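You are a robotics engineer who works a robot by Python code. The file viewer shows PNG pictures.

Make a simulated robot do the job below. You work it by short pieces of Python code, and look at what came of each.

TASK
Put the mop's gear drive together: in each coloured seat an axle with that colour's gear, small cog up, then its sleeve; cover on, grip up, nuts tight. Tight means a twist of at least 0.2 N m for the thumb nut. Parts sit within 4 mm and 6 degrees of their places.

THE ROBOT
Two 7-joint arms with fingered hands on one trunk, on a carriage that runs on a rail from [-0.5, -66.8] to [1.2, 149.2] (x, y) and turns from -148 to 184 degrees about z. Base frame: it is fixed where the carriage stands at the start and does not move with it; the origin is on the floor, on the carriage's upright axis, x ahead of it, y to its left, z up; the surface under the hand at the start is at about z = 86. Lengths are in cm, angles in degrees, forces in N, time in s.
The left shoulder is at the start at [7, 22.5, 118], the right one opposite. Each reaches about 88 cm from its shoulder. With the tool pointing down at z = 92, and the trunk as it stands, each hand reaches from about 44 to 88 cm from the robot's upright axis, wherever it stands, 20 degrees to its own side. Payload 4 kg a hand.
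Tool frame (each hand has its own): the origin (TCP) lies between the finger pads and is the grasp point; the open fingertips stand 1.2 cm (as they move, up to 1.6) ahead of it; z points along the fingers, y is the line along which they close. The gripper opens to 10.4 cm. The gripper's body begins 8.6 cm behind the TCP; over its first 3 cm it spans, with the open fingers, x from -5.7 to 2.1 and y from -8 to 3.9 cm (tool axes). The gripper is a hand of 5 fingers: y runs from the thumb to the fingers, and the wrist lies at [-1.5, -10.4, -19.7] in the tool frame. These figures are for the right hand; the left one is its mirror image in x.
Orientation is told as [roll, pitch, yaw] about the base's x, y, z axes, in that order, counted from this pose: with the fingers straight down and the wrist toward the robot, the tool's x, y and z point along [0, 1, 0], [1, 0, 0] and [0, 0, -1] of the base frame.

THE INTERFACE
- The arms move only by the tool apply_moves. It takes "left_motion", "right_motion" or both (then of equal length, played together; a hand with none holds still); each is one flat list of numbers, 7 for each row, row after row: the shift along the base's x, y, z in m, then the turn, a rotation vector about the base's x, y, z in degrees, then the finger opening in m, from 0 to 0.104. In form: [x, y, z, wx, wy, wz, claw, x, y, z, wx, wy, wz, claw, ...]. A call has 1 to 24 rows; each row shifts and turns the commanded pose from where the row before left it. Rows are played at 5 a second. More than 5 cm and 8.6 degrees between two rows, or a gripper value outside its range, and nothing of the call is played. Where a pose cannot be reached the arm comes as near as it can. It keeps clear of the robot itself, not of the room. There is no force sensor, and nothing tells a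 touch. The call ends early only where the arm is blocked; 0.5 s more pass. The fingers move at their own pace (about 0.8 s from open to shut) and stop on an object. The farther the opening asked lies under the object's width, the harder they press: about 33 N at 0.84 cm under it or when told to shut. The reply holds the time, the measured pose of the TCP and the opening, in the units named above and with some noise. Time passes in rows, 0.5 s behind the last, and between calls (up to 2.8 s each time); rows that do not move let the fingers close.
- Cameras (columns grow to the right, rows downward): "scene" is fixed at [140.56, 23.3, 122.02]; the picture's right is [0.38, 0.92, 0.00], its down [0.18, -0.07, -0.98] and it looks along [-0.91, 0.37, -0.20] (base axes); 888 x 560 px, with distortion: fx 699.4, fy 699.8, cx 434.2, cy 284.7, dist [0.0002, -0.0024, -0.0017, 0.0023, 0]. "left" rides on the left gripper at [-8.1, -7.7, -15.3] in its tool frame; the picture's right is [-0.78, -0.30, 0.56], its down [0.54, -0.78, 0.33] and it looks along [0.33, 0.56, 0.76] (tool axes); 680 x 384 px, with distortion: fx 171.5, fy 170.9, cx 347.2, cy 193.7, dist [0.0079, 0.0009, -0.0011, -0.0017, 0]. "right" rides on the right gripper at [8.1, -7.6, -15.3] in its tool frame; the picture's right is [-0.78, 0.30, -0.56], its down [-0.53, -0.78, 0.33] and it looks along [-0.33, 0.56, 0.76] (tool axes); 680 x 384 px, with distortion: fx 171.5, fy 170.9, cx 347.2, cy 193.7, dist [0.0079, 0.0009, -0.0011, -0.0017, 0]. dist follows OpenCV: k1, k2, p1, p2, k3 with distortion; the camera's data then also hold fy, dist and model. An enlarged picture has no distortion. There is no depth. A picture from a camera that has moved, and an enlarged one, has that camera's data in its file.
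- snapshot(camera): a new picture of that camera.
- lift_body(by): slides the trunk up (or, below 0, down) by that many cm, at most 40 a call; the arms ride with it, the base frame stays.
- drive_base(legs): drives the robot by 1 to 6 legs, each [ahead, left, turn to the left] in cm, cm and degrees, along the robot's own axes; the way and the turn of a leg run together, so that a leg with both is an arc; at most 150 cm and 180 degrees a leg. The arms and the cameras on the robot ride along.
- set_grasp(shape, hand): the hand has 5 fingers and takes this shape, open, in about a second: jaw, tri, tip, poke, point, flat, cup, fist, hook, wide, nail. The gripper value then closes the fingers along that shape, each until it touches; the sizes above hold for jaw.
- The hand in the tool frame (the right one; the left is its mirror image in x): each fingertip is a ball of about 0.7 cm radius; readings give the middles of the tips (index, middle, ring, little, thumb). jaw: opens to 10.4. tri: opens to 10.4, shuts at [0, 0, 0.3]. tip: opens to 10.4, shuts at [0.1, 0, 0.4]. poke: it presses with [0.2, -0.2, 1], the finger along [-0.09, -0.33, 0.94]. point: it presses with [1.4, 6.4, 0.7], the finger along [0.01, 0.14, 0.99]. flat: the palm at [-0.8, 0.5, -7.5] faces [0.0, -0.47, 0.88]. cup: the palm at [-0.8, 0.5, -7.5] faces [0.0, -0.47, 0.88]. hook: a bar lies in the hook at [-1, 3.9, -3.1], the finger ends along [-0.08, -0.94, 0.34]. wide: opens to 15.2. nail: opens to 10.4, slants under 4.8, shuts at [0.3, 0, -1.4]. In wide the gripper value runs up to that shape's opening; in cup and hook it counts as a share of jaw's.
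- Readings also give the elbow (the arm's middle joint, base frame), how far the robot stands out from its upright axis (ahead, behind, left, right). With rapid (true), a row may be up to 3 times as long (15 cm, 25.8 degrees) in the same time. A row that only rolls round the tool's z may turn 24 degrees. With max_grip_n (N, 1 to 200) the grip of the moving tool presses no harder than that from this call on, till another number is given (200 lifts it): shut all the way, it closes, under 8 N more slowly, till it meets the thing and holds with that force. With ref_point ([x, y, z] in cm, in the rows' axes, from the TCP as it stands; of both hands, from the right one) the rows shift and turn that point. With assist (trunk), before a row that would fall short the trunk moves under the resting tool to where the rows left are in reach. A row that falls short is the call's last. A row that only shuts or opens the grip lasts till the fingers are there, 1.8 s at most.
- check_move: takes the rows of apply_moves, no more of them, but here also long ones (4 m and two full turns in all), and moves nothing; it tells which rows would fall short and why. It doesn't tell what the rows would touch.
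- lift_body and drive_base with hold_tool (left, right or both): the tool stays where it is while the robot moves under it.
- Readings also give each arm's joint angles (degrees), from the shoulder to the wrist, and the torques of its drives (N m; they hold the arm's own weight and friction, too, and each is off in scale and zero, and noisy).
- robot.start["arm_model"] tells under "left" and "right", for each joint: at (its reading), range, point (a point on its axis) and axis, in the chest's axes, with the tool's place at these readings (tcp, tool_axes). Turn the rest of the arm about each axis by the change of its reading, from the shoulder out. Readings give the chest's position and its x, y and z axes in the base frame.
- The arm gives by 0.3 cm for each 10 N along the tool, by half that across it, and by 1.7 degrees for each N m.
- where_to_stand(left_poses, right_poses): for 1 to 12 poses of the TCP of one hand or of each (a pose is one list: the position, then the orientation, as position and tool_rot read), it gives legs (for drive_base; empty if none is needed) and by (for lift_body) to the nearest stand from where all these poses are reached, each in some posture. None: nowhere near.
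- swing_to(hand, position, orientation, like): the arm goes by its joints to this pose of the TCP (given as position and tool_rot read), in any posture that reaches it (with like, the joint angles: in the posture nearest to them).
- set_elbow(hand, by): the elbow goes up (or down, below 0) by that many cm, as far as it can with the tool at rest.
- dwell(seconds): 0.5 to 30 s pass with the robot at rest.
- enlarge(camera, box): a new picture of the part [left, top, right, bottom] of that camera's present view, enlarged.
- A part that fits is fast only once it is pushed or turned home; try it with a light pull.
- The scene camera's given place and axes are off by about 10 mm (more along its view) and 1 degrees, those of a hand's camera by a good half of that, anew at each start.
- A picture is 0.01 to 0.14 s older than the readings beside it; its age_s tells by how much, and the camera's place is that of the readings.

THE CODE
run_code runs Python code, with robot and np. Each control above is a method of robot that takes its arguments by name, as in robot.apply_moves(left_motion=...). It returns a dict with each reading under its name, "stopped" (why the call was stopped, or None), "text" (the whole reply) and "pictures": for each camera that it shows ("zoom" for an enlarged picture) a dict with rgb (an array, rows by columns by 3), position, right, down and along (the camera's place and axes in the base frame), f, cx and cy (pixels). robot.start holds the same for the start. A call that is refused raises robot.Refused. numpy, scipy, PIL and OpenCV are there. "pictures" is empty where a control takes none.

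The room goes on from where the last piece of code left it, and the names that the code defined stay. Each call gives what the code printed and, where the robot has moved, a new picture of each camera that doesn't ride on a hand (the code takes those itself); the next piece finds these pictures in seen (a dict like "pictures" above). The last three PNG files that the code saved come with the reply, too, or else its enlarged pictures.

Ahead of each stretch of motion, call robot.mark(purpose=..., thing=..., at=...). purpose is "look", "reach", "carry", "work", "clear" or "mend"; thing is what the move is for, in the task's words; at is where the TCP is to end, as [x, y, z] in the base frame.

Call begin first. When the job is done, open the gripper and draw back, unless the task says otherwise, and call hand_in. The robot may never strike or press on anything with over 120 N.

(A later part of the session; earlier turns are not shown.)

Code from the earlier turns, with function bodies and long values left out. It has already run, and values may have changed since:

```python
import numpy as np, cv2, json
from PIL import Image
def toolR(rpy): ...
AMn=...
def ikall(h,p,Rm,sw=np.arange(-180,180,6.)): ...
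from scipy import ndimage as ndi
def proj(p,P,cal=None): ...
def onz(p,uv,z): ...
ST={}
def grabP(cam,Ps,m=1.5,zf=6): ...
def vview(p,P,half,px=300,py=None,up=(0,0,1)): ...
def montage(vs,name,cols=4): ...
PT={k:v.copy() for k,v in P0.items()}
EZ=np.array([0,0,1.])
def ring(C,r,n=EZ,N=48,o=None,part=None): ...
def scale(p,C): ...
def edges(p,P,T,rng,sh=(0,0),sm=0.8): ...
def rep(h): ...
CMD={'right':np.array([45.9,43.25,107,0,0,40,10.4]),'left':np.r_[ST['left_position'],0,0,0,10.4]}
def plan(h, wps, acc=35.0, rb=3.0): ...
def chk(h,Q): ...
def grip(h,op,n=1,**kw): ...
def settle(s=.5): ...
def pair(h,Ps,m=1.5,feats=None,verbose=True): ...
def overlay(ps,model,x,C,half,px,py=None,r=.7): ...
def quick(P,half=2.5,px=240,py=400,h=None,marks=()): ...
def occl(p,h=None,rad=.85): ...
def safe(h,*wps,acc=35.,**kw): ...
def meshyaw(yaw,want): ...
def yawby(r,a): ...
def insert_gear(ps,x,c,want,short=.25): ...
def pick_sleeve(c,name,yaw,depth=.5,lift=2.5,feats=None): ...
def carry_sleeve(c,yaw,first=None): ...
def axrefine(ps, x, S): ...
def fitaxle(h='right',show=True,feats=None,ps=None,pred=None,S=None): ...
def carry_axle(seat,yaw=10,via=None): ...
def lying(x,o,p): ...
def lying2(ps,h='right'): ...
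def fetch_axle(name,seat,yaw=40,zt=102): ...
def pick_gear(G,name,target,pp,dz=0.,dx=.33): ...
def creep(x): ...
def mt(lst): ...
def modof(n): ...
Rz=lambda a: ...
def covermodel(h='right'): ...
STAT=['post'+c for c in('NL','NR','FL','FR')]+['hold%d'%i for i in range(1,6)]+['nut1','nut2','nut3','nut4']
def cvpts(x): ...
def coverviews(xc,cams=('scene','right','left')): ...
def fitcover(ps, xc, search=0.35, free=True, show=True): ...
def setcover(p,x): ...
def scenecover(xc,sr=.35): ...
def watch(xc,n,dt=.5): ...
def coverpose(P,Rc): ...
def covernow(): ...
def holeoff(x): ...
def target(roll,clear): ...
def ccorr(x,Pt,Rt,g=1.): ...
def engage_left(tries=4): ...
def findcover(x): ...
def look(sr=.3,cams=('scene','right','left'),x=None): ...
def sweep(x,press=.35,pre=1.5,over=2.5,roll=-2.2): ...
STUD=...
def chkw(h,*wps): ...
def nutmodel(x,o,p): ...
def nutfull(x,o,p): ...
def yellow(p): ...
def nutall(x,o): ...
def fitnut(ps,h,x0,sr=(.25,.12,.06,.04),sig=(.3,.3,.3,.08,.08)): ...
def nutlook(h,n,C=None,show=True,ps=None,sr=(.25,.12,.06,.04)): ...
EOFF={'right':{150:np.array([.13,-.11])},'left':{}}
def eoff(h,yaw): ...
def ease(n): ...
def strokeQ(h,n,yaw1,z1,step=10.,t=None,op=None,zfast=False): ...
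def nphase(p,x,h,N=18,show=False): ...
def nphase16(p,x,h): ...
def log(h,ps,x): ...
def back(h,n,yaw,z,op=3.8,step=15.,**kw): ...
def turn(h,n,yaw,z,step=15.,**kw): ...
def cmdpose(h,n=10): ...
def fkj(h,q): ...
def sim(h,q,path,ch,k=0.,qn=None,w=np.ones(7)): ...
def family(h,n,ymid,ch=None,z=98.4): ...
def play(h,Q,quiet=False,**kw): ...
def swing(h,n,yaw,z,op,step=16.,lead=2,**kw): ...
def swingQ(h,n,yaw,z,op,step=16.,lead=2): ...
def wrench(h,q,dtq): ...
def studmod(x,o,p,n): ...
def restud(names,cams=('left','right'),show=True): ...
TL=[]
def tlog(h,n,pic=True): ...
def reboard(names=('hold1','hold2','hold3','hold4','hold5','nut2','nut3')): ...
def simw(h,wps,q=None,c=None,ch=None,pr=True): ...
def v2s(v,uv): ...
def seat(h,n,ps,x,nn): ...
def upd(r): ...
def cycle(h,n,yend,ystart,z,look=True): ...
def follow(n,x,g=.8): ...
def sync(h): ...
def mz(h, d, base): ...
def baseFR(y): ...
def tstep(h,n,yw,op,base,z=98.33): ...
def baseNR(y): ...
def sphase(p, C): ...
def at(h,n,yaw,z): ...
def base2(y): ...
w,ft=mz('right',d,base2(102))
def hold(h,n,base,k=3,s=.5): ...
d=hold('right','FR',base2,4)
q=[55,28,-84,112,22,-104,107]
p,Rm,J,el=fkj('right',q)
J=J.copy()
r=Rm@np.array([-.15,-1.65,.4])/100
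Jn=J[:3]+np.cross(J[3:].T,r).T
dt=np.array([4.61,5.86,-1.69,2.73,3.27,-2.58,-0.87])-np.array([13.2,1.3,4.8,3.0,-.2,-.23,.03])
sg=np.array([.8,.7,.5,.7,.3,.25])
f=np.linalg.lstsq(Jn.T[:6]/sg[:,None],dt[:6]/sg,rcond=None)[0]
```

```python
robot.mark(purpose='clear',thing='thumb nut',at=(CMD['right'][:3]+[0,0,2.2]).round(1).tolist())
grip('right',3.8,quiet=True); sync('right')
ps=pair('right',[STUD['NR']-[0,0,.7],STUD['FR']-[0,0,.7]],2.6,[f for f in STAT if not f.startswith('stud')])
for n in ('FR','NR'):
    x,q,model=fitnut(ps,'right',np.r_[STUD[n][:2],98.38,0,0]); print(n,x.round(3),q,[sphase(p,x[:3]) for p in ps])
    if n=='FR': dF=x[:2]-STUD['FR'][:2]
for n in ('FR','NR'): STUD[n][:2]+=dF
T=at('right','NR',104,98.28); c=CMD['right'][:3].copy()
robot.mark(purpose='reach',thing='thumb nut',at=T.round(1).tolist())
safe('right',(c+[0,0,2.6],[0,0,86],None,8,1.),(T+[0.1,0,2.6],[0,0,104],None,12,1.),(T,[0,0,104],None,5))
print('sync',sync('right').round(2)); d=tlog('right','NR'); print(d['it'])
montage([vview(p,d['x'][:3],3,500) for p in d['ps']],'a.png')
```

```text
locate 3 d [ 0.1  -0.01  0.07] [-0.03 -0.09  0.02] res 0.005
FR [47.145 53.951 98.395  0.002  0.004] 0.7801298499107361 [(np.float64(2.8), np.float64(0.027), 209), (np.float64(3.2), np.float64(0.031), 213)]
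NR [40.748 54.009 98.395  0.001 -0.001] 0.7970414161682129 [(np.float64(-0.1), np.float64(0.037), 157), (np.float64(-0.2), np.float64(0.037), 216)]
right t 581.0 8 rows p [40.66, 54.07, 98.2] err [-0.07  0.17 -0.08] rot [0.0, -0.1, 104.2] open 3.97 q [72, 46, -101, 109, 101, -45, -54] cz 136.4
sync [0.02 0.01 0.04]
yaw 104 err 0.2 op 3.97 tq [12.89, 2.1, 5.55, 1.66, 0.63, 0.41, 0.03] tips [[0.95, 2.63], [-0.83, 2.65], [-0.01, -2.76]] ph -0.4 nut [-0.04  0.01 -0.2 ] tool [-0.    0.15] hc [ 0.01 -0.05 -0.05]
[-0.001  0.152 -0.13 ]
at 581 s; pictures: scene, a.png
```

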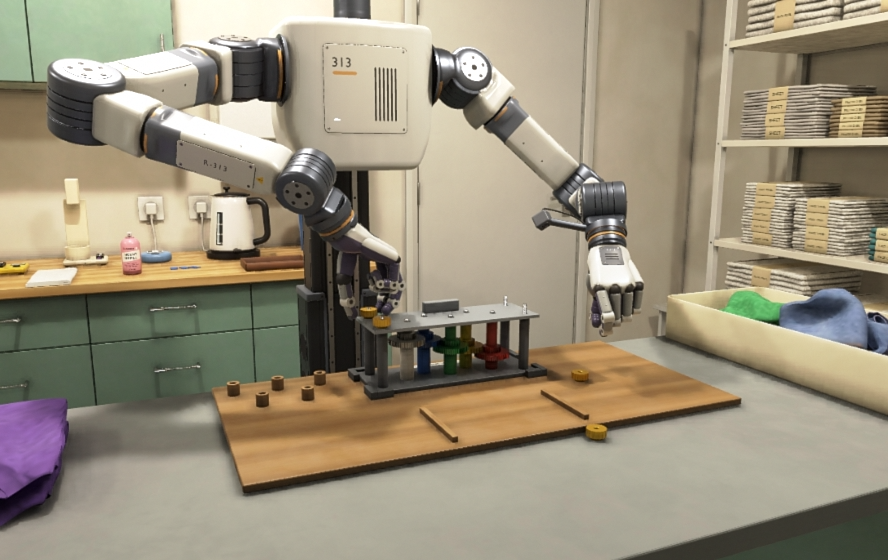

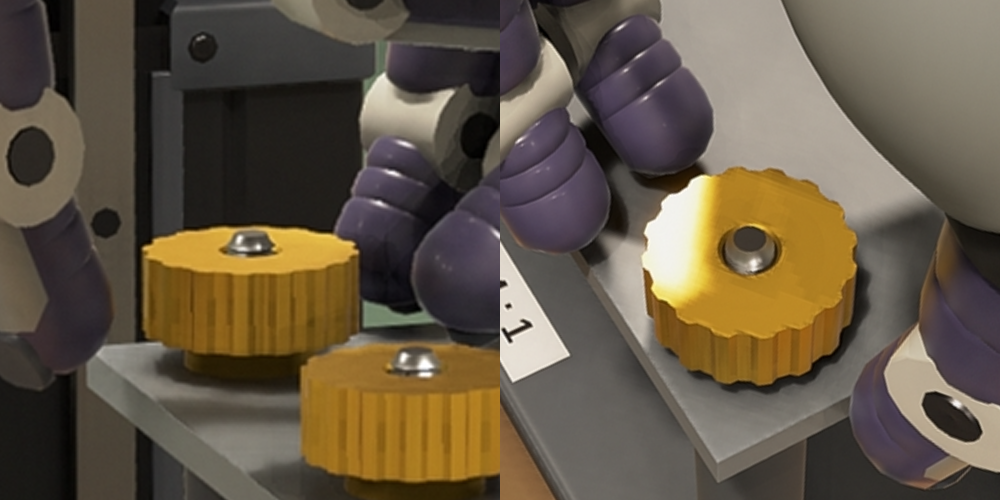

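```python
def base3(y):
    K={44:[10.3,2.7,4.7,3.2,.1,.4,.04],64:[11.2,2.2,4.8,2.8,.35,.5,.04],84:[12.3,1.7,5.0,1.7,.5,.35,.04],104:[13.2,2.1,5.2,1.6,.62,.2,.04]}
    return np.array([np.interp(y,sorted(K),[K[k][j] for k in sorted(K)]) for j in range(7)])
STUD['NR'][:2]=d['x'][:2]; EOFF['right']={-20:np.array([.02,.0]),60:np.array([.02,-.06]),104:np.array([.01,-.05]),237:np.array([.13,.07])}
robot.mark(purpose='work',thing='thumb nut',at=CMD['right'][:3].round(1).tolist())
d=tstep('right','NR',85,.9,base3,z=CMD['right'][2])
if abs(d['it'][0])<.6 and d['op']>1.2: d=hold('right','NR',base3,4)
montage([vview(t['ps'][1],t['x'][:3],3,400) for t in TL[-4:]]+[vview(t['ps'][0],t['x'][:3],3,400) for t in TL[-4:]],'a.png',4)
```

```text
yaw 85 err 0.5 op 1.59 tq [13.75, 2.28, 7.21, 1.42, 0.35, 1.28, 0.07] tips [[0.89, 1.39], [-0.95, 1.63], [-0.62, -1.53]] ph -0.8 nut [ 0.05 -0.   -0.22] tool [-0.25  0.22] hc [-0.17 -0.1  -0.11]
   lag -3.9 F tool [-2.6  1.4 -3. ] twist 0.12
yaw 85 err 0.6 op 1.47 tq [14.12, 2.19, 7.09, 1.72, 0.5, 1.07, 0.12] tips [[0.89, 1.39], [-0.95, 1.51], [-0.42, -1.62]] ph -0.8 nut [ 0.03 -0.01 -0.23] tool [-0.19  0.19] hc [-0.1  -0.05 -0.05]
   F [-1.7  0.4 -4.3] twist 0.14 [1.62 1.53 1.82]
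yaw 85 err 0.7 op 1.56 tq [14.18, 1.73, 7.13, 2.16, 0.61, 1.22, 0.16] tips [[0.87, 1.44], [-0.86, 1.63], [-0.43, -1.59]] ph -1.7 nut [ 0.03  0.   -0.22] tool [-0.16  0.17] hc [-0.05 -0.03 -0.05]
   F [-1.2  1.3 -4.5] twist 0.15 [1.63 1.62 1.78]
yaw 85 err 0.8 op 1.56 tq [14.02, 1.93, 7.05, 2.35, 0.69, 1.27, 0.16] tips [[0.91, 1.37], [-0.95, 1.66], [-0.35, -1.59]] ph -4.0 nut [ 0.02  0.01 -0.23] tool [-0.14  0.2 ] hc [-0.06 -0.05 -0.04]
   F [-0.9  1.3 -4.7] twist 0.14 [1.57 1.67 1.8 ]
yaw 85 err 0.8 op 1.56 tq [13.54, 1.94, 6.97, 2.29, 0.61, 1.35, 0.18] tips [[0.91, 1.37], [-0.95, 1.66], [-0.35, -1.59]] ph -4.4 nut [ 0.02  0.01 -0.23] tool [-0.13  0.2 ] hc [-0.05 -0.05 -0.05]
   F [-1.1  1.9 -3.7] twist 0.18 [1.56 1.68 1.8 ]
at 585 s; pictures: scene, a.png
```

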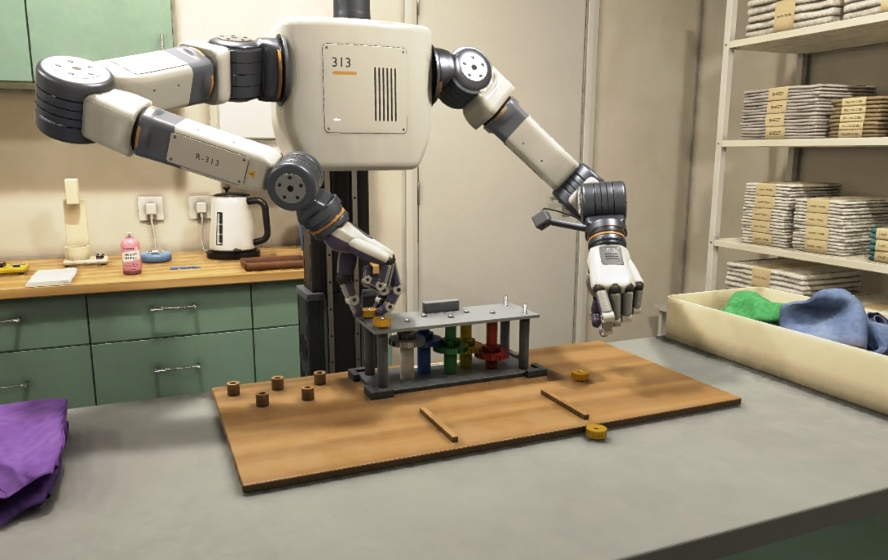

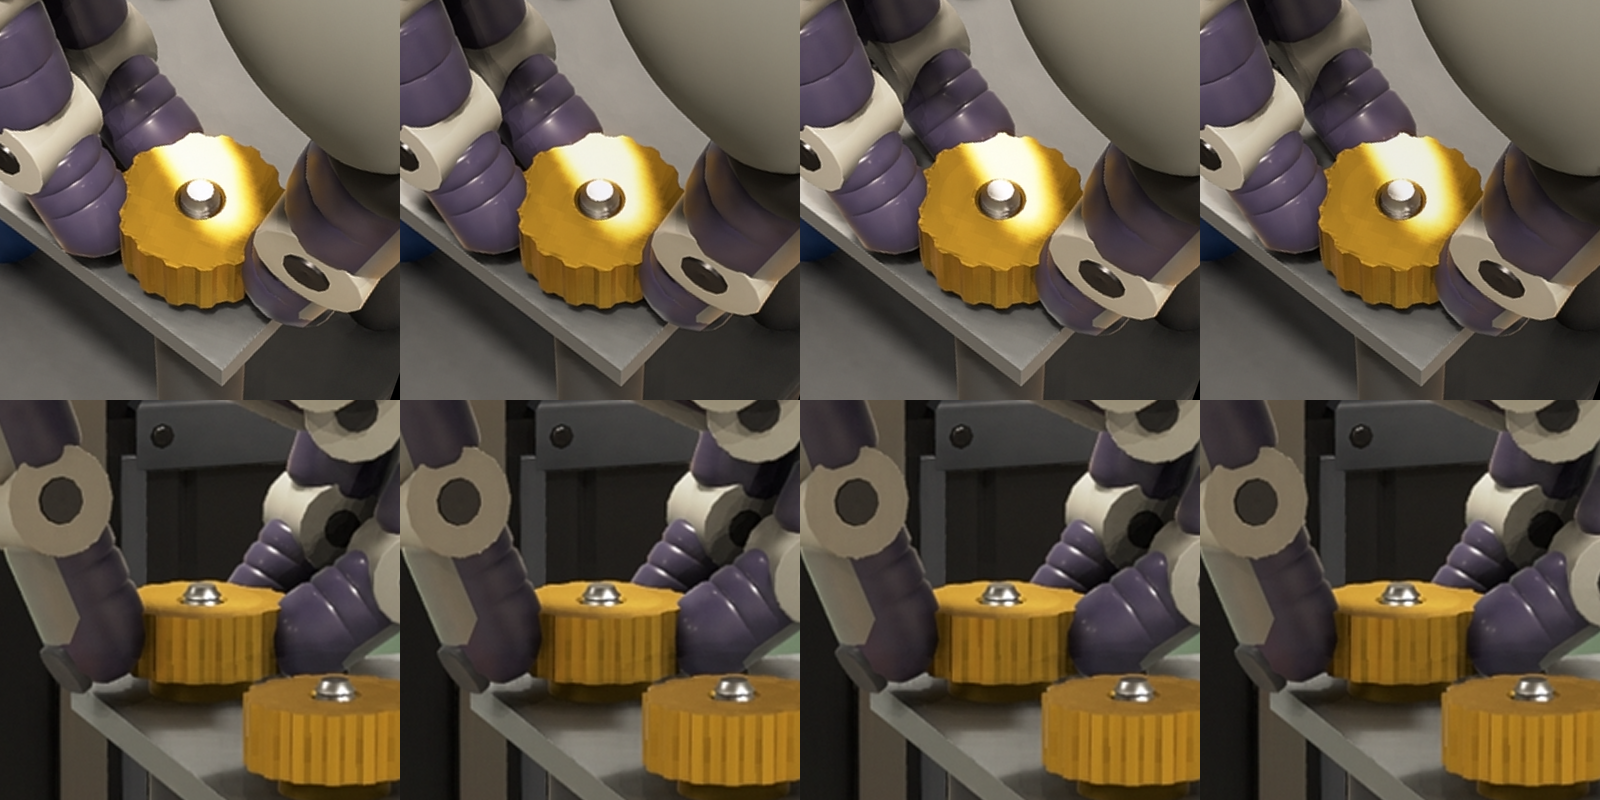

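```python
for yw in (78,71):
    d=tstep('right','NR',yw,.9,base3,z=CMD['right'][2])
    if abs(d['it'][0])>.55 or d['op']<1.2: break
    d=hold('right','NR',base3,2,.7)
    if abs(d['it'][0])>.3 or d['op']<1.2: break
montage([vview(t['ps'][1],t['x'][:3],3,400) for t in TL[-4:]]+[vview(t['ps'][0],t['x'][:3],3,400) for t in TL[-4:]],'a.png',4)
```

```text
yaw 78 err 1.0 op 1.56 tq [12.98, 3.62, 6.65, 1.84, 0.22, 1.03, 0.26] tips [[0.91, 1.37], [-0.95, 1.66], [-0.24, -1.69]] ph -9.9 nut [ 0.03  0.02 -0.23] tool [-0.13  0.19] hc [-0.07 -0.05 -0.06]
   lag 1.5 F tool [-1.7 -0.3 -3.7] twist 0.33
yaw 78 err 1.0 op 1.55 tq [13.16, 2.86, 5.97, 1.52, 0.37, 0.95, 0.23] tips [[0.91, 1.37], [-0.95, 1.66], [-0.09, -1.45]] ph -9.8 nut [ 0.03  0.02 -0.23] tool [-0.12  0.21] hc [-0.06 -0.11 -0.06]
   F [-1.7  0.6 -1.7] twist 0.30 [1.55 1.68 1.66]
yaw 78 err 0.8 op 1.61 tq [13.55, 4.15, 6.48, 0.72, -0.17, 0.59, 0.03] tips [[0.85, 1.19], [-0.95, 1.66], [0.67, -1.36]] ph 9.0 nut [ 0.12 -0.09 -0.21] tool [-0.33 -0.36] hc [-0.06  0.38 -0.09]
   F [-3.6 -1.9 -2.8] twist 0.17 [1.95 2.11 1.41]
at 587 s; pictures: scene, a.png
```

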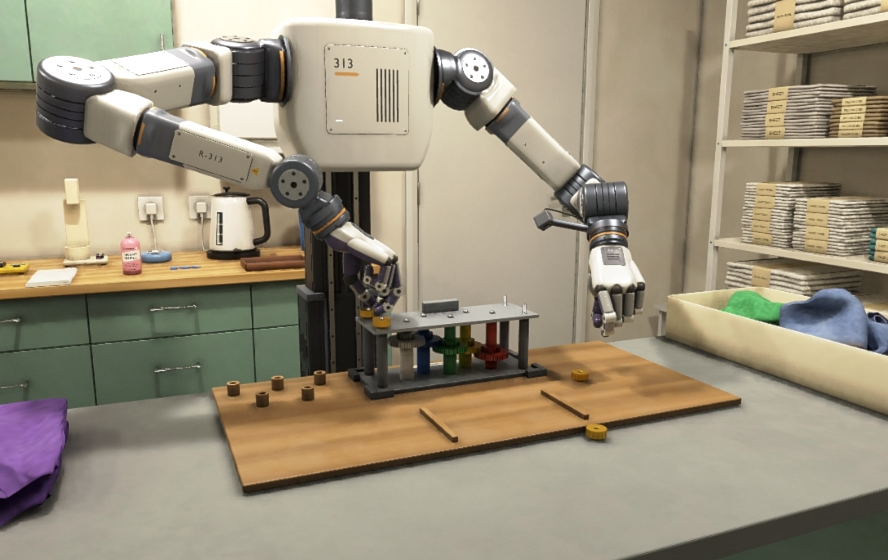

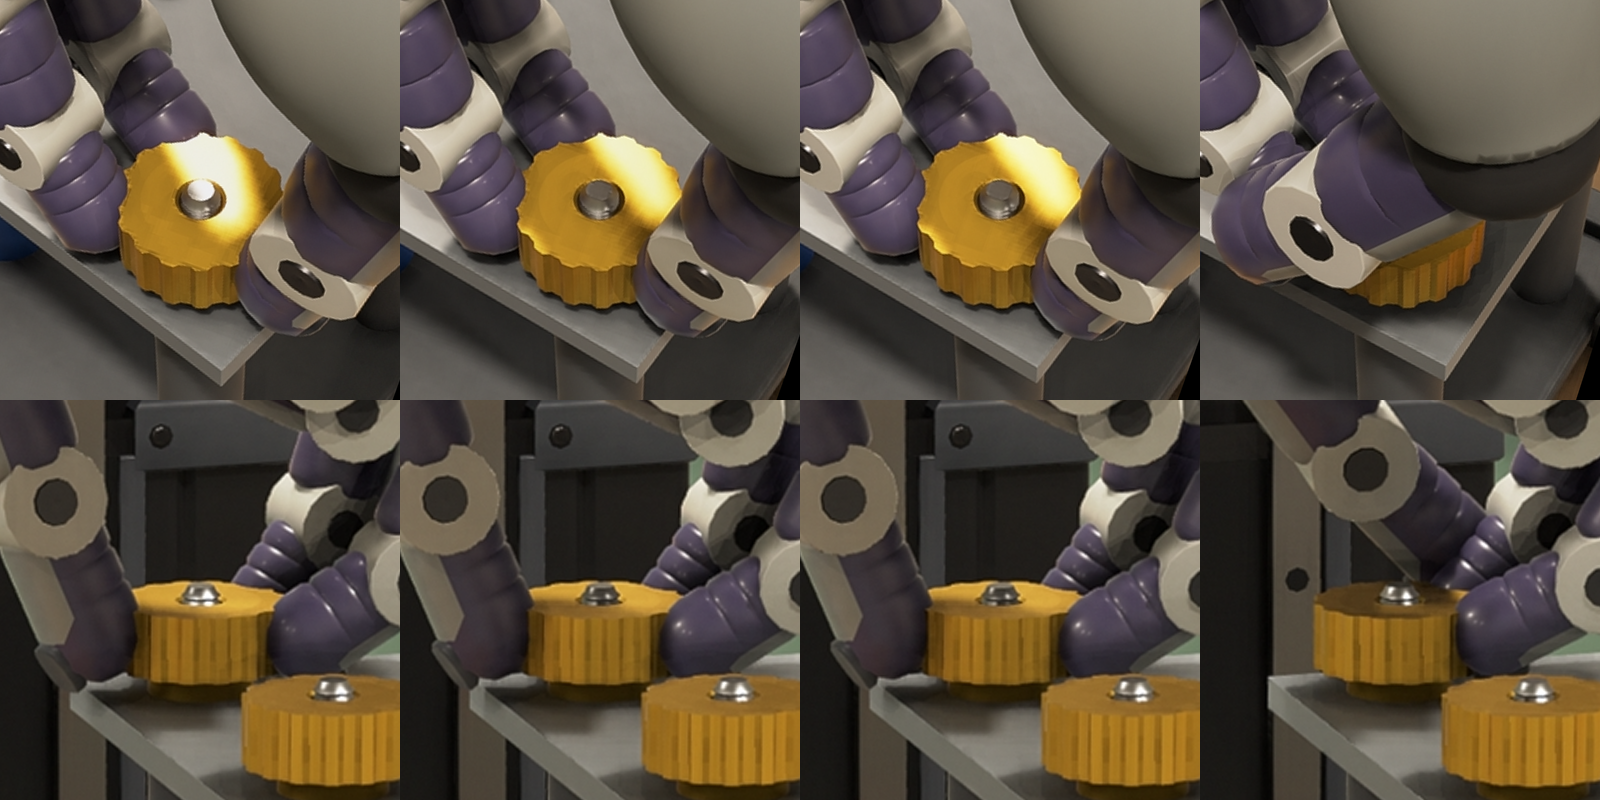

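```python
p=grabP('scene',[[44,52,87],[44,80,99]],5); Image.fromarray(vview(p,np.array([44,65,94.]),18,1400,850)['rgb']).save('a.png')
p=grabP('right',[[41,54,98.5]],5,4); Image.fromarray(vview(p,np.array([40.8,54,98.5]),5,600)['rgb']).save('c.png')
r=robot.check_move(right_motion=[0,0,0,0,0,0,.009]); print(r['text']); print(CMD['right'])
```

```text
every row is in reach
right fingertips at the last pose, as now bent (base frame): [[40.1, 54.8, 98.2], [42.0, 54.5, 98.2], [43.1, 52.9, 104.8], [44.1, 52.6, 105.3], [39.4, 54.7, 98.8]]
[40.656 53.952 98.285  0.     0.    78.     0.9  ]
at 587 s; pictures: scene, a.png, c.png
```

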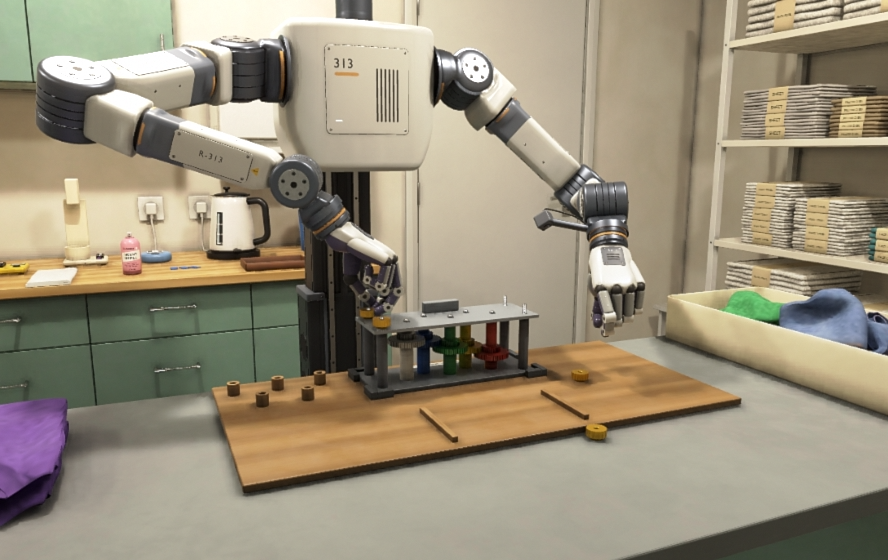

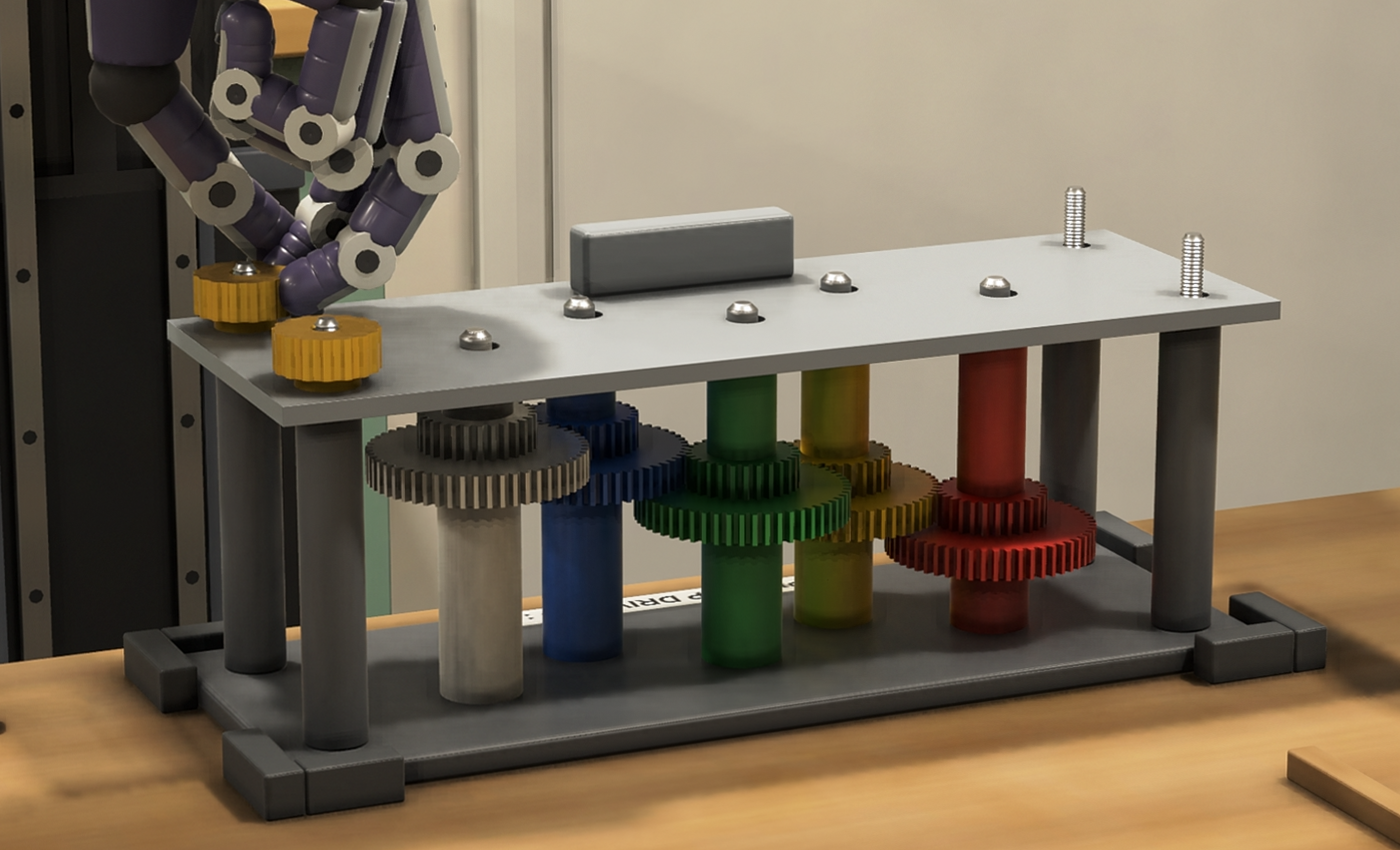

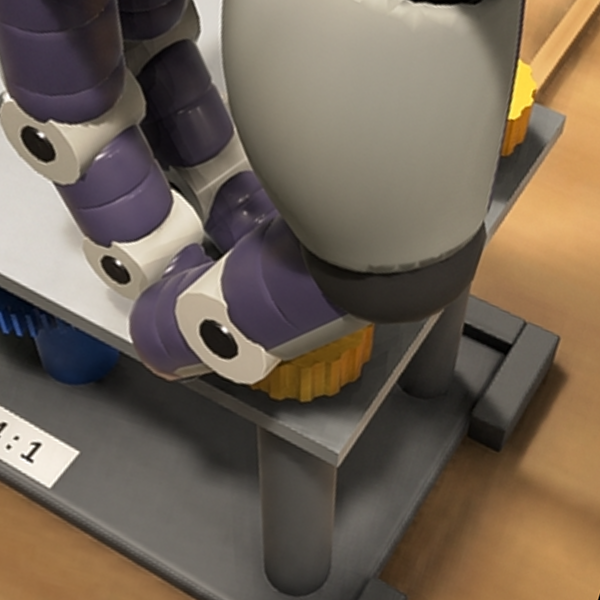

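```python
robot.mark(purpose='clear',thing='thumb nut',at=[42,40,106])
c=CMD['right'].copy(); Q=np.array([c,c+[.08,.45,1.0,0,0,0,0],c+[.1,.6,2.6,0,0,0,0]])
CMD['right']=Q[-1].copy(); Q2=plan('right',[(c[:3]+[.2,-.5,5.5],[0,0,76],2.5,10,2),([42,40,106],[0,0,60],3.8,14)]); CMD['right']=c
Q=np.r_[Q,Q2[2:]]; print(chk('right',Q)['text'][:30]); play('right',Q)
ps=pair('right',[STUD['NR']-[0,0,.7],STUD['FR']-[0,0,.7]],2.6,[f for f in STAT if not f.startswith('stud')]); VS=[]
for n in ('FR','NR'):
    x,q,model=fitnut(ps,'right',np.r_[STUD[n][:2],98.38,0,0]); print(n,x.round(3),q,[sphase(p,x[:3]) for p in ps]); VS+=overlay(ps,model,x,x[:3]-[0,0,.5],2,300); STUD[n][:2]=x[:2]
montage(VS,'b.png'); reboard(); restud(['NL','FL'])
```

```text
every row is in reach
right fi
right t 589.6 9 rows p [42.03, 39.83, 106.06] err [ 0.03 -0.17  0.06] rot [0.2, -0.3, 60.1] open 3.75 q [79, 77, -99, 125, 86, -39, -16] cz 136.4
locate 6 d [ 0.09 -0.06  0.02] [-0.06 -0.12 -0.01] res 0.005
FR [47.17  53.89  98.384 -0.002 -0.001] 0.8464912176132202 [(np.float64(3.0), np.float64(0.025), 208), (np.float64(3.6), np.float64(0.036), 216)]
NR [40.779 53.917 98.389  0.002 -0.001] 0.8648231029510498 [(np.float64(-7.9), np.float64(0.034), 216), (np.float64(-8.0), np.float64(0.036), 216)]
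hold1 [0.003 0.007 0.   ] 0.98
hold2 [-0.003  0.001  0.   ] 0.84
hold3 [-0.001  0.005  0.   ] 1.00
hold4 [ 0.002 -0.006  0.   ] 0.95
hold5 [-0.019  0.     0.   ] 1.00
nut3 [-0.024  0.043  0.   ] 0.87
board [0.006 0.002] -0.02 res 0.017
locate: few features 2
locate 6 d [ 0.09 -0.06  0.03] [-0.06 -0.12 -0.01] res 0.005
NL  scene side 0.022 (dir [-0.48 -0.88]) q 1.00; left [-0.025 -0.039] q 0.92; right [-0.05  -0.066] q 1.00;
FL  scene side 0.048 (dir [-0.51 -0.86]) q 0.97; left [ 0.036 -0.055] q 0.95; right [-0.063 -0.074] q 0.98;
at 590 s; pictures: scene, b.png, a.png
```

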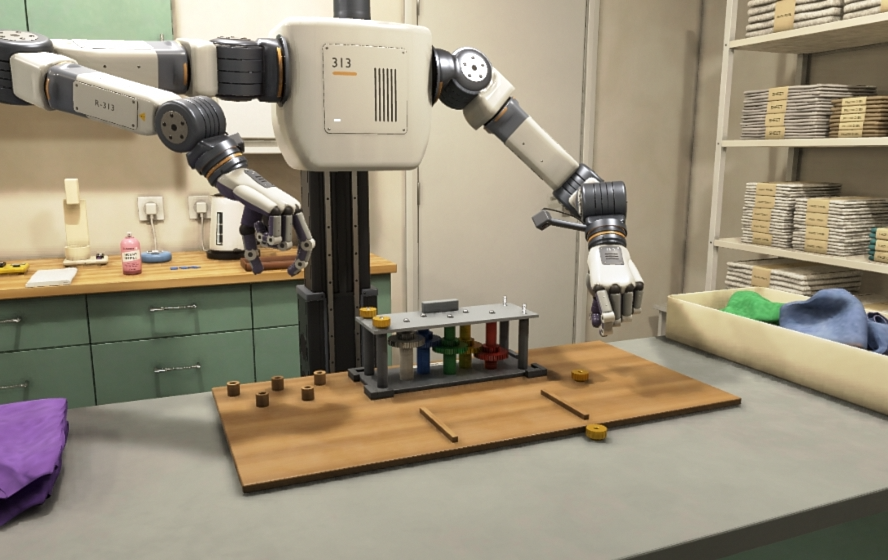

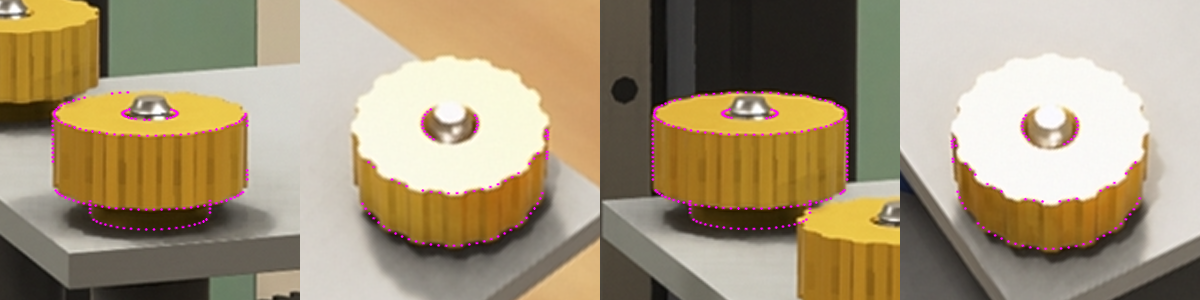

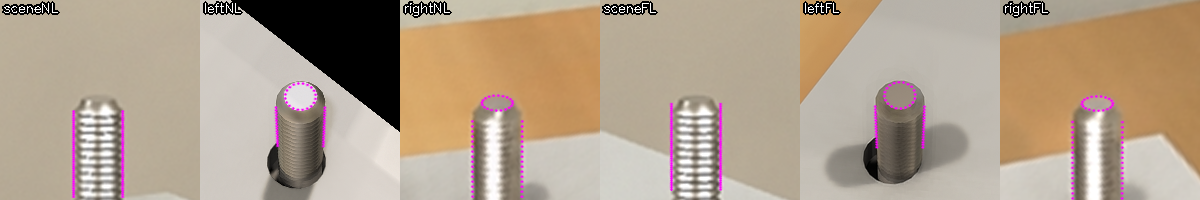

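```python
for d in TL[-20:]:
    y=d['cmd'][5]; b=base3(y) if d['cmd'][0]<44 else base2(y); w,ft=mz('right',d,b)
    C=d['x'][:3]; p=d['ps'][0]
    P,T=ring(C,1.275,EZ,216); s=scale(p,C); E,nr,w_=edges(p,P,T,.09*s); ok=(w_>.3)&(occl(p,'right',.78)(P))
    Q=np.array([onz(p,e,C[2]) for e in E]); dd=Q[:,:2]-C[:2]; r=np.linalg.norm(dd,axis=1); a=np.arctan2(dd[:,1],dd[:,0]); ok&=np.abs(r-1.27)<.1
    A=np.c_[np.cos(16*a),np.sin(16*a),np.ones(len(a)),np.cos(a),np.sin(a)][ok]; co=np.linalg.lstsq(A,r[ok],rcond=None)[0]
    print('t %.1f %s yaw %.0f'%(d['t'],'NR' if d['cmd'][0]<44 else 'FR',y),'hand ph %.1f scene ph %.1f (%.3f,%d)'%(d['ph'],np.degrees(np.arctan2(co[1],co[0]))/16,np.hypot(*co[:2]),ok.sum()),'twist %.2f'%-w[5],'tq7',d['tq'][6],ft.round(1))
montage([vview(t['ps'][0],np.r_[t['x'][:2],97.9],1.6,400) for t in TL[-3:]]+[vview(ps[0],np.r_[STUD['NR'][:2],97.9],1.6,400)],'a.png',4)
```

```text
t 563.0 FR yaw -29 hand ph 5.0 scene ph -8.2 (3.947,12) twist 0.02 tq7 -0.18 [-3.7 -4.8  0.4]
t 571.7 FR yaw 102 hand ph 3.7 scene ph 3.1 (0.030,204) twist -0.01 tq7 -0.02 [-0.9  0.3 -0.2]
t 572.9 FR yaw 102 hand ph 3.5 scene ph 3.9 (0.024,111) twist -0.03 tq7 0.08 [ 0.4  2.8 -3.1]
t 574.0 FR yaw 82 hand ph 3.0 scene ph 3.7 (0.013,126) twist 0.12 tq7 0.12 [-1.7  3.2 -3.6]
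t 574.5 FR yaw 82 hand ph 3.1 scene ph 3.9 (0.031,114) twist 0.16 tq7 0.16 [-1.3  2.2 -3.3]
t 575.0 FR yaw 82 hand ph 3.0 scene ph 3.4 (0.038,112) twist 0.20 tq7 0.23 [-0.5  2.2 -3.5]
t 575.5 FR yaw 82 hand ph 2.6 scene ph 1.6 (0.022,72) twist 0.25 tq7 0.44 [ 3.9  3.2 -2.7]
t 576.0 FR yaw 82 hand ph 2.8 scene ph 3.9 (0.011,86) twist 0.24 tq7 0.44 [ 4.   3.4 -2.7]
t 576.6 FR yaw 82 hand ph 3.4 scene ph 0.8 (0.020,84) twist 0.19 tq7 0.37 [ 3.4  3.9 -1.1]
t 577.1 FR yaw 82 hand ph 3.2 scene ph 0.7 (0.026,82) twist 0.29 tq7 0.43 [ 3.1  4.1 -0.6]
t 577.6 FR yaw 82 hand ph 3.2 scene ph 0.7 (0.021,83) twist 0.28 tq7 0.45 [ 3.6  3.8 -1.6]
t 581.0 NR yaw 104 hand ph -0.4 scene ph -0.1 (0.035,213) twist 0.01 tq7 0.03 [-0.6  0.7  0.1]
t 582.9 NR yaw 85 hand ph -0.8 scene ph -3.2 (0.032,102) twist 0.12 tq7 0.07 [-2.6  1.4 -3. ]
t 583.4 NR yaw 85 hand ph -0.8 scene ph -2.6 (0.026,114) twist 0.14 tq7 0.12 [-1.7  0.4 -4.3]
t 584.0 NR yaw 85 hand ph -1.7 scene ph -2.2 (0.024,109) twist 0.15 tq7 0.16 [-1.2  1.3 -4.5]
t 584.5 NR yaw 85 hand ph -4.0 scene ph -5.0 (0.027,111) twist 0.14 tq7 0.16 [-0.9  1.3 -4.7]
t 585.0 NR yaw 85 hand ph -4.4 scene ph -5.4 (0.024,107) twist 0.18 tq7 0.18 [-1.1  1.9 -3.7]
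t 585.8 NR yaw 78 hand ph -9.9 scene ph -9.2 (0.025,133) twist 0.33 tq7 0.26 [-1.7 -0.3 -3.7]
t 586.5 NR yaw 78 hand ph -9.8 scene ph -9.7 (0.029,128) twist 0.30 tq7 0.23 [-1.7  0.6 -1.7]
t 587.2 NR yaw 78 hand ph 9.0 scene ph -9.3 (0.025,126) twist 0.17 tq7 0.03 [-3.6 -1.9 -2.8]
at 590 s; pictures: a.png
```

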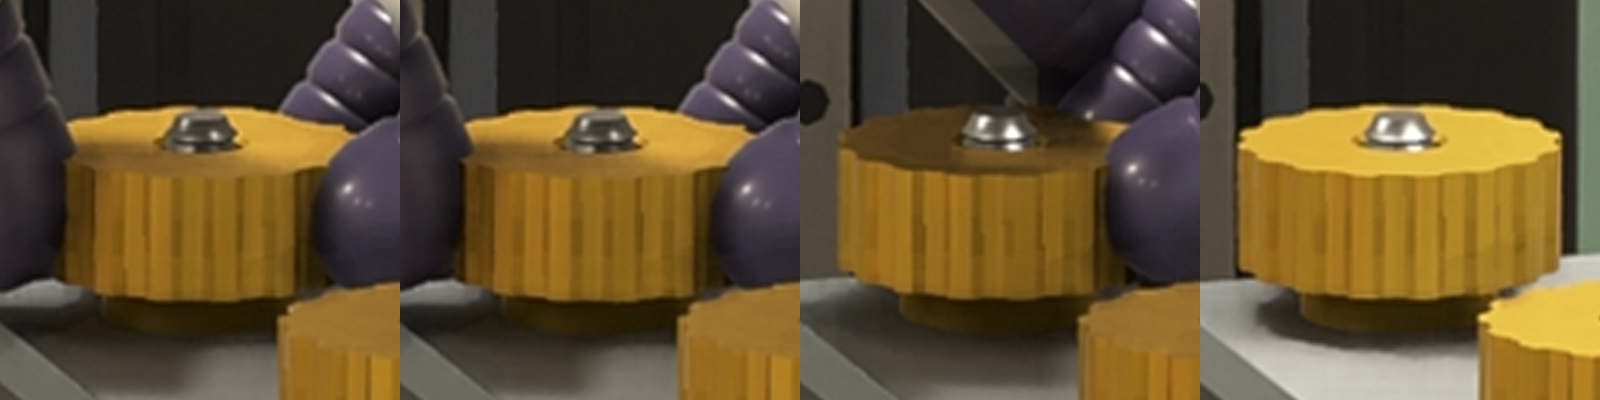

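```python
def unwrap(p,C,a0=-90,a1=55):
    a=np.radians(np.arange(a0,a1,.125)); z=np.linspace(.15,-1.15,130)
    P=np.array([[C[0]+1.28*np.cos(a),C[1]+1.28*np.sin(a),0*a+C[2]+zz] for zz in z]).transpose(0,2,1)
    uv=proj(p,P.reshape(-1,3)).reshape(len(z),len(a),2).astype(np.float32); im=cv2.remap(p['rgb'],uv[...,0],uv[...,1],cv2.INTER_CUBIC).astype(np.float32)
    g=im.sum(2); g=g/ndi.gaussian_filter(g,(30,60)); return np.repeat(np.clip(128+(g-1)*450,0,255).astype(np.uint8)[...,None],3,2)
ims=[unwrap(TL[i]['ps'][0],TL[i]['x'][:3]) for i in (-9,-4,-3,-2,-1)]+[unwrap(ps[0],np.r_[STUD['NR'][:2],98.389])]
M=np.vstack(ims); M[:,::80]=[255,0,0]; Image.fromarray(M).save('a.png')
```

```text
at 590 s; pictures: a.png
```

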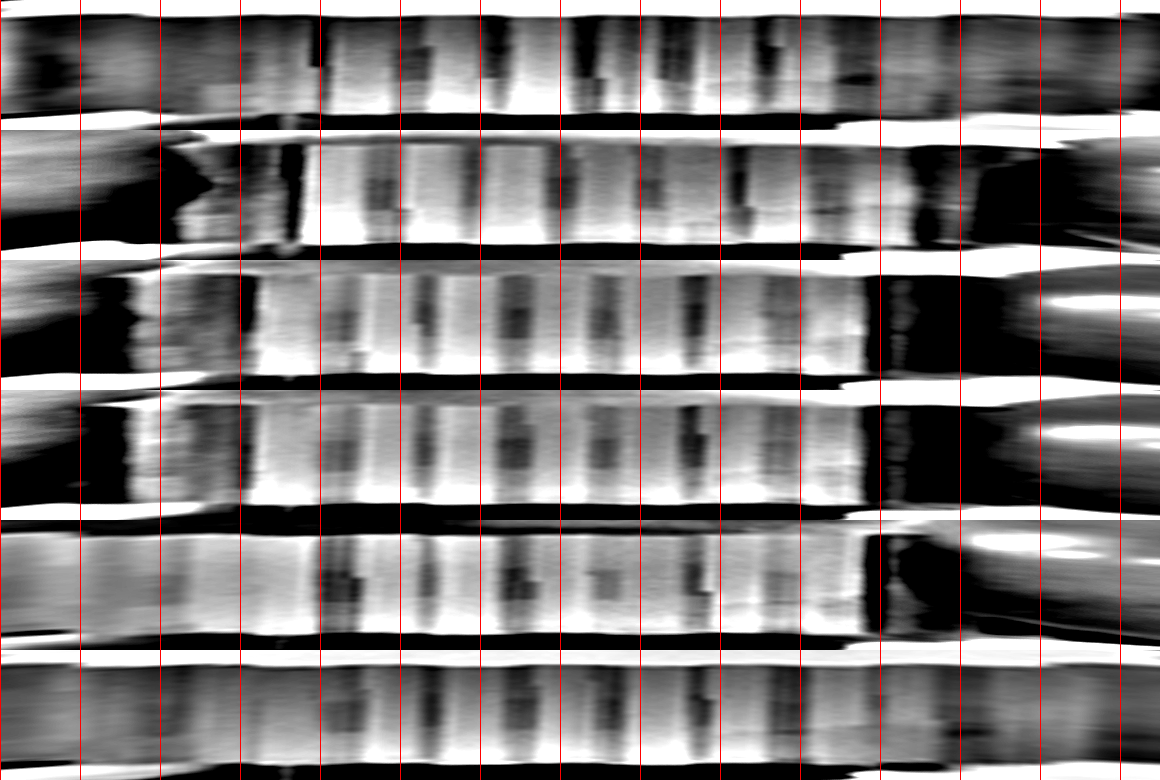

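```python
STUD['NL'][:2]=[40.87,77.46]; STUD['FL'][:2]=[47.28,77.44]
for n,P in STUD.items(): PT['stud'+n]=P.copy()
print('sync',sync('left').round(2)); rep('left'); print(ST['left_elbow'],AMn['left']['rg'].tolist())
def family(h,n,ymid,ch=None,z=98.4):
    ch=np.array(ST['chest position']) if ch is None else ch; P=np.r_[STUD[n][:2],z]; res=[]; RG=AMn[h]['rg']
    for m,s,fl,q,el in ikall(h,P-ch,toolR([0,0,ymid])):
        if q[5]>0 or s>-50 or s<-120: continue
        lo=np.arange(ymid,ymid-190,-4.); hi=np.arange(ymid,ymid+190,4.); r=[]; mq=999
        for ys in (lo,hi):
            o=sim(h,q,[(P,y) for y in ys],ch); mg=np.minimum(o-RG[:,0],RG[:,1]-o).min(1); bad=np.where((mg<4)|(o[:,5]>-15))[0]; k=bad[0]-1 if len(bad) else len(ys)-1
            r.append(float(ys[max(k,0)])); mq=min(mq,np.abs(o[:max(k,0)+1,5]).min())
        res.append((float(s),round(float(el[2]+ch[2]),1),r,round(mq),q.round().astype(int).tolist()))
    return res
for n in ('NL','FL'):
    print(n)
    for r in family('left',n,-81): print('  ',r)
N=PT['nut3']; S=STUD['NL']
q=simw('left',[([N[0],N[1],88.5],-25),([N[0],N[1],100],-20),([S[0],S[1],101],15),([S[0],S[1],98.5],15),(None,-81),(None,-180),(None,-245)])
montage(quick(N,4,400,400,'left'),'a.png')
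```

```text
sync [-0.11 -0.15 -0.07]
left t 589.6 p [53.86, 87.38, 93.91] rot [0.0, 0.1, -25.1] open 4.21 q [19, 45, -33, 102, 43, -56, 8] chest [0.51, 62.88, 136.36] stop None
[17.03, 108.91, 113.12] [[-66.0, 170.0], [-23.0, 147.0], [-147.0, 147.0], [2.0, 144.0], [-164.0, 164.0], [-115.0, 115.0], [-172.0, 172.0]]
NL
   (-120.0, 138.3, [-257.0, -81.0], 17, [98, 50, -137, 117, 99, -17, -32])
   (-114.0, 136.0, [-257.0, 35.0], 19, [93, 54, -129, 117, 94, -22, -30])
   (-108.0, 133.7, [-257.0, 31.0], 25, [85, 56, -119, 117, 91, -27, -30])
   (-102.0, 131.3, [-253.0, 31.0], 31, [77, 58, -109, 117, 88, -33, -30])
   (-96.0, 128.9, [-253.0, 31.0], 35, [67, 60, -98, 117, 85, -38, -31])
   (-90.0, 126.4, [-253.0, 27.0], 40, [58, 60, -86, 117, 83, -43, -31])
   (-84.0, 123.9, [-213.0, 27.0], 45, [48, 59, -74, 117, 81, -48, -32])
   (-78.0, 121.5, [-197.0, 27.0], 50, [39, 57, -63, 117, 79, -53, -34])
   (-72.0, 119.1, [-181.0, 31.0], 54, [32, 54, -54, 117, 77, -59, -35])
   (-66.0, 116.8, [-173.0, 35.0], 59, [26, 51, -45, 117, 74, -64, -36])
   (-60.0, 114.6, [-165.0, 39.0], 64, [20, 48, -38, 117, 72, -69, -38])
   (-54.0, 112.5, [-157.0, 47.0], 69, [16, 43, -32, 117, 70, -74, -40])
FL
   (-120.0, 137.9, [-233.0, -77.0], 17, [97, 45, -133, 104, 123, -22, -54])
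   (-114.0, 135.8, [-233.0, -73.0], 17, [91, 48, -125, 104, 114, -26, -48])
   (-108.0, 133.6, [-233.0, 47.0], 20, [85, 51, -116, 104, 107, -30, -45])
   (-102.0, 131.3, [-237.0, 43.0], 28, [78, 52, -107, 104, 102, -35, -42])
   (-96.0, 129.0, [-237.0, 43.0], 34, [71, 53, -97, 104, 97, -40, -41])
   (-90.0, 126.6, [-237.0, 39.0], 39, [63, 53, -87, 104, 93, -45, -40])
   (-84.0, 124.3, [-221.0, 35.0], 44, [56, 53, -77, 104, 90, -50, -40])
   (-78.0, 121.9, [-197.0, 35.0], 48, [48, 51, -68, 104, 86, -54, -40])
   (-72.0, 119.6, [-181.0, 35.0], 53, [42, 49, -59, 104, 83, -59, -41])
   (-66.0, 117.4, [-173.0, 35.0], 58, [36, 47, -51, 104, 80, -64, -42])
   (-60.0, 115.3, [-165.0, 39.0], 63, [32, 44, -44, 104, 77, -69, -43])
   (-54.0, 113.4, [-157.0, 43.0], 67, [28, 40, -37, 104, 74, -74, -44])
[ 54.   83.7  88.5 -25. ] [18, 38, -36, 96, 35, -52, 9] margin 42 (j4) min|q6| 52 elbow [ 17. 105. 111.]
[ 54.   83.7 100.  -20. ] [23, 41, -32, 111, 36, -70, 19] margin 33 (j4) min|q6| 52 elbow [ 19. 107. 113.]
[ 40.9  77.5 101.   15. ] [10, 27, -40, 135, -5, -104, 58] margin 9 (j4) min|q6| 70 elbow [ 14. 100. 106.]
[40.9 77.5 98.5 15. ] [7, 28, -41, 132, -6, -99, 60] margin 9 (j4) min|q6| 99 elbow [ 13. 100. 106.]
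[ 40.9  77.5  98.5 -81. ] [29, 53, -50, 117, 76, -61, -35] margin 11 (j4) min|q6| 57 elbow [ 19. 112. 118.]
[  40.9   77.5   98.5 -180. ] [52, 31, -69, 93, 91, -111, -118] margin 4 (j6) min|q6| 61 elbow [ 32. 101. 119.]
[  40.9   77.5   98.5 -245. ] [62, 25, -88, 102, 72, -122, -165] margin -7 (j6) min|q6| 111 elbow [ 35.  98. 122.]
at 590 s; pictures: scene, a.png
```

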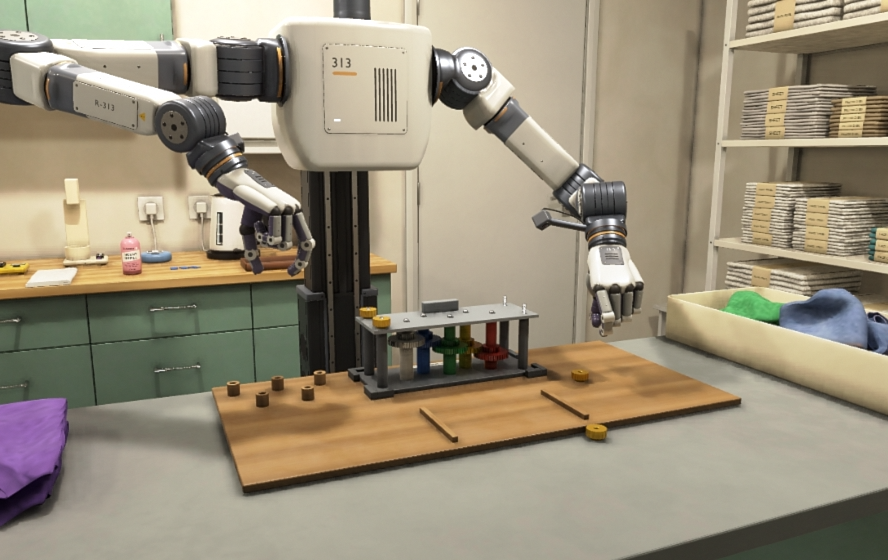

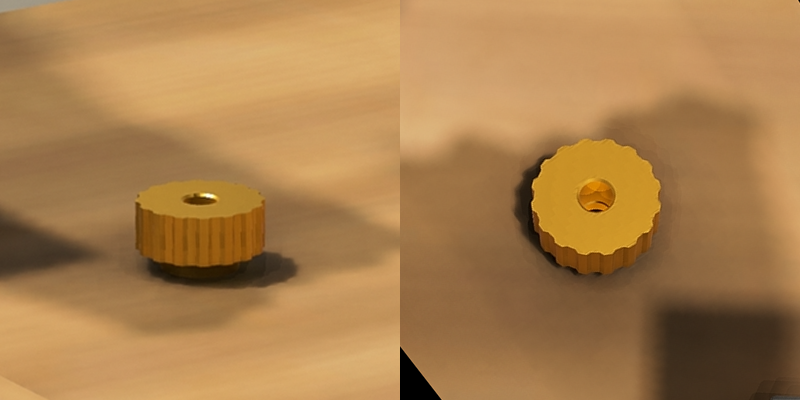

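```python
ch=np.array(ST['chest position']); N4=PT['nut4']; Fl=STUD['FL']
for m,s,fl,q,el in ikall('left',CMD['left'][:3]-ch,toolR([0,0,-25]),np.arange(-108,-70,6.)):
    if q[5]<0 and q[0]>0:
        q1=simw('left',[([N[0],N[1],88.5],-25),([N[0],N[1],100],-20),([S[0],S[1],101],26),([S[0],S[1],98.5],26),(None,-81)],q=q,pr=False)
        print(s,(el+ch).round(1),q.round(),'-> elbow at NL',(fkj('left',q1)[3]+ch).round(1))
q=[x for x in ikall('left',CMD['left'][:3]-ch,toolR([0,0,-25]),np.array([-90.])) if x[3][5]<0 and x[3][0]>0][0][3]
simw('left',[([N[0],N[1],88.5],-25),([N[0],N[1],100],-20),([S[0],S[1],101],26),([S[0],S[1],98.5],26),(None,-81),(None,-248),(None,-100),([S[0],S[1],101.5],-100),([60,78,100],-40),([N4[0],N4[1],92],-20),([N4[0],N4[1],87.3],-20),([N4[0],N4[1],94],-20),([52,77,101],20),([Fl[0],Fl[1],101],38),([Fl[0],Fl[1],98.5],38),(None,-81),(None,-233)],q=q)
montage(quick(N4,4,400,400,'left'),'a.png')
```

```text
-108.0 [ 26.6 113.  130.7] [  76.   57. -112.  102.   40.  -29.   51.] -> elbow at NL [ 34.9 103.2 145.8]
-102.0 [ 25.2 113.4 128.6] [  68.   59. -101.  102.   42.  -32.   44.] -> elbow at NL [ 30.2 110.7 138.2]
-96.0 [ 23.9 113.5 126.4] [ 59.  59. -90. 102.  44. -35.  38.] -> elbow at NL [ 26.9 113.1 132.5]
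-90.0 [ 22.6 113.4 124.2] [ 50.  59. -79. 102.  45. -39.  32.] -> elbow at NL [ 25.  113.7 129.2]
-84.0 [ 21.4 113.  122.1] [ 42.  57. -68. 102.  45. -42.  27.] -> elbow at NL [ 23.6 113.8 126.5]
-78.0 [ 20.2 112.4 119.9] [ 35.  55. -58. 102.  45. -45.  22.] -> elbow at NL [ 22.4 113.6 124.3]
-72.0 [ 19.1 111.5 117.8] [ 28.  53. -49. 102.  45. -49.  18.] -> elbow at NL [ 21.3 113.2 122.3]
[ 54.   83.7  88.5 -25. ] [45, 51, -79, 96, 36, -37, 38] margin 42 (j4) min|q6| 37 elbow [ 24. 110. 120.]
[ 54.   83.7 100.  -20. ] [53, 57, -74, 111, 42, -53, 42] margin 33 (j4) min|q6| 37 elbow [ 24. 113. 125.]
[ 40.9  77.5 101.   26. ] [41, 40, -74, 133, 14, -110, 99] margin 5 (j6) min|q6| 53 elbow [ 26. 106. 116.]
[40.9 77.5 98.5 26. ] [39, 40, -76, 130, 11, -107, 100] margin 5 (j6) min|q6| 107 elbow [ 25. 106. 115.]
[ 40.9  77.5  98.5 -81. ] [69, 60, -99, 117, 86, -37, -30] margin 8 (j6) min|q6| 36 elbow [ 25. 114. 129.]
[  40.9   77.5   98.5 -248. ] [81, 22, -111, 103, 86, -104, -163] margin 9 (j7) min|q6| 37 elbow [ 39.  97. 130.]
[  40.9   77.5   98.5 -100. ] [69, 56, -96, 110, 102, -48, -58] margin 9 (j7) min|q6| 48 elbow [ 27. 112. 129.]
[  40.9   77.5  101.5 -100. ] [72, 57, -95, 113, 103, -50, -56] margin 31 (j4) min|q6| 48 elbow [ 27. 113. 130.]
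[ 60  78 100 -40] [74, 45, -96, 93, 67, -38, 16] margin 31 (j4) min|q6| 36 elbow [ 32. 108. 129.]
[ 71.2  74.4  92.  -20. ] [67, 22, -94, 57, 59, -34, 30] margin 45 (j2) min|q6| 34 elbow [ 37.  96. 124.]
[ 71.2  74.4  87.3 -20. ] [63, 17, -94, 47, 61, -29, 26] margin 40 (j2) min|q6| 29 elbow [ 37.  94. 121.]
[ 71.2  74.4  94.  -20. ] [69, 23, -93, 60, 59, -37, 31] margin 40 (j2) min|q6| 29 elbow [ 37.  97. 125.]
[ 52  77 101  20] [65, 39, -89, 115, 29, -89, 99] margin 26 (j6) min|q6| 37 elbow [ 33. 105. 125.]
[ 47.3  77.4 101.   38. ] [61, 36, -87, 119, 30, -107, 117] margin 8 (j6) min|q6| 89 elbow [ 33. 104. 122.]
[47.3 77.4 98.5 38. ] [59, 36, -89, 117, 27, -104, 117] margin 8 (j6) min|q6| 104 elbow [ 32. 104. 121.]
[ 47.3  77.4  98.5 -81. ] [86, 50, -117, 104, 108, -30, -45] margin 11 (j6) min|q6| 22 elbow [ 30. 110. 134.]
[  47.3   77.4   98.5 -233. ] [86, 17, -116, 85, 98, -98, -166] margin 6 (j7) min|q6| 30 elbow [ 40.  94. 133.]
at 590 s; pictures: a.png
```

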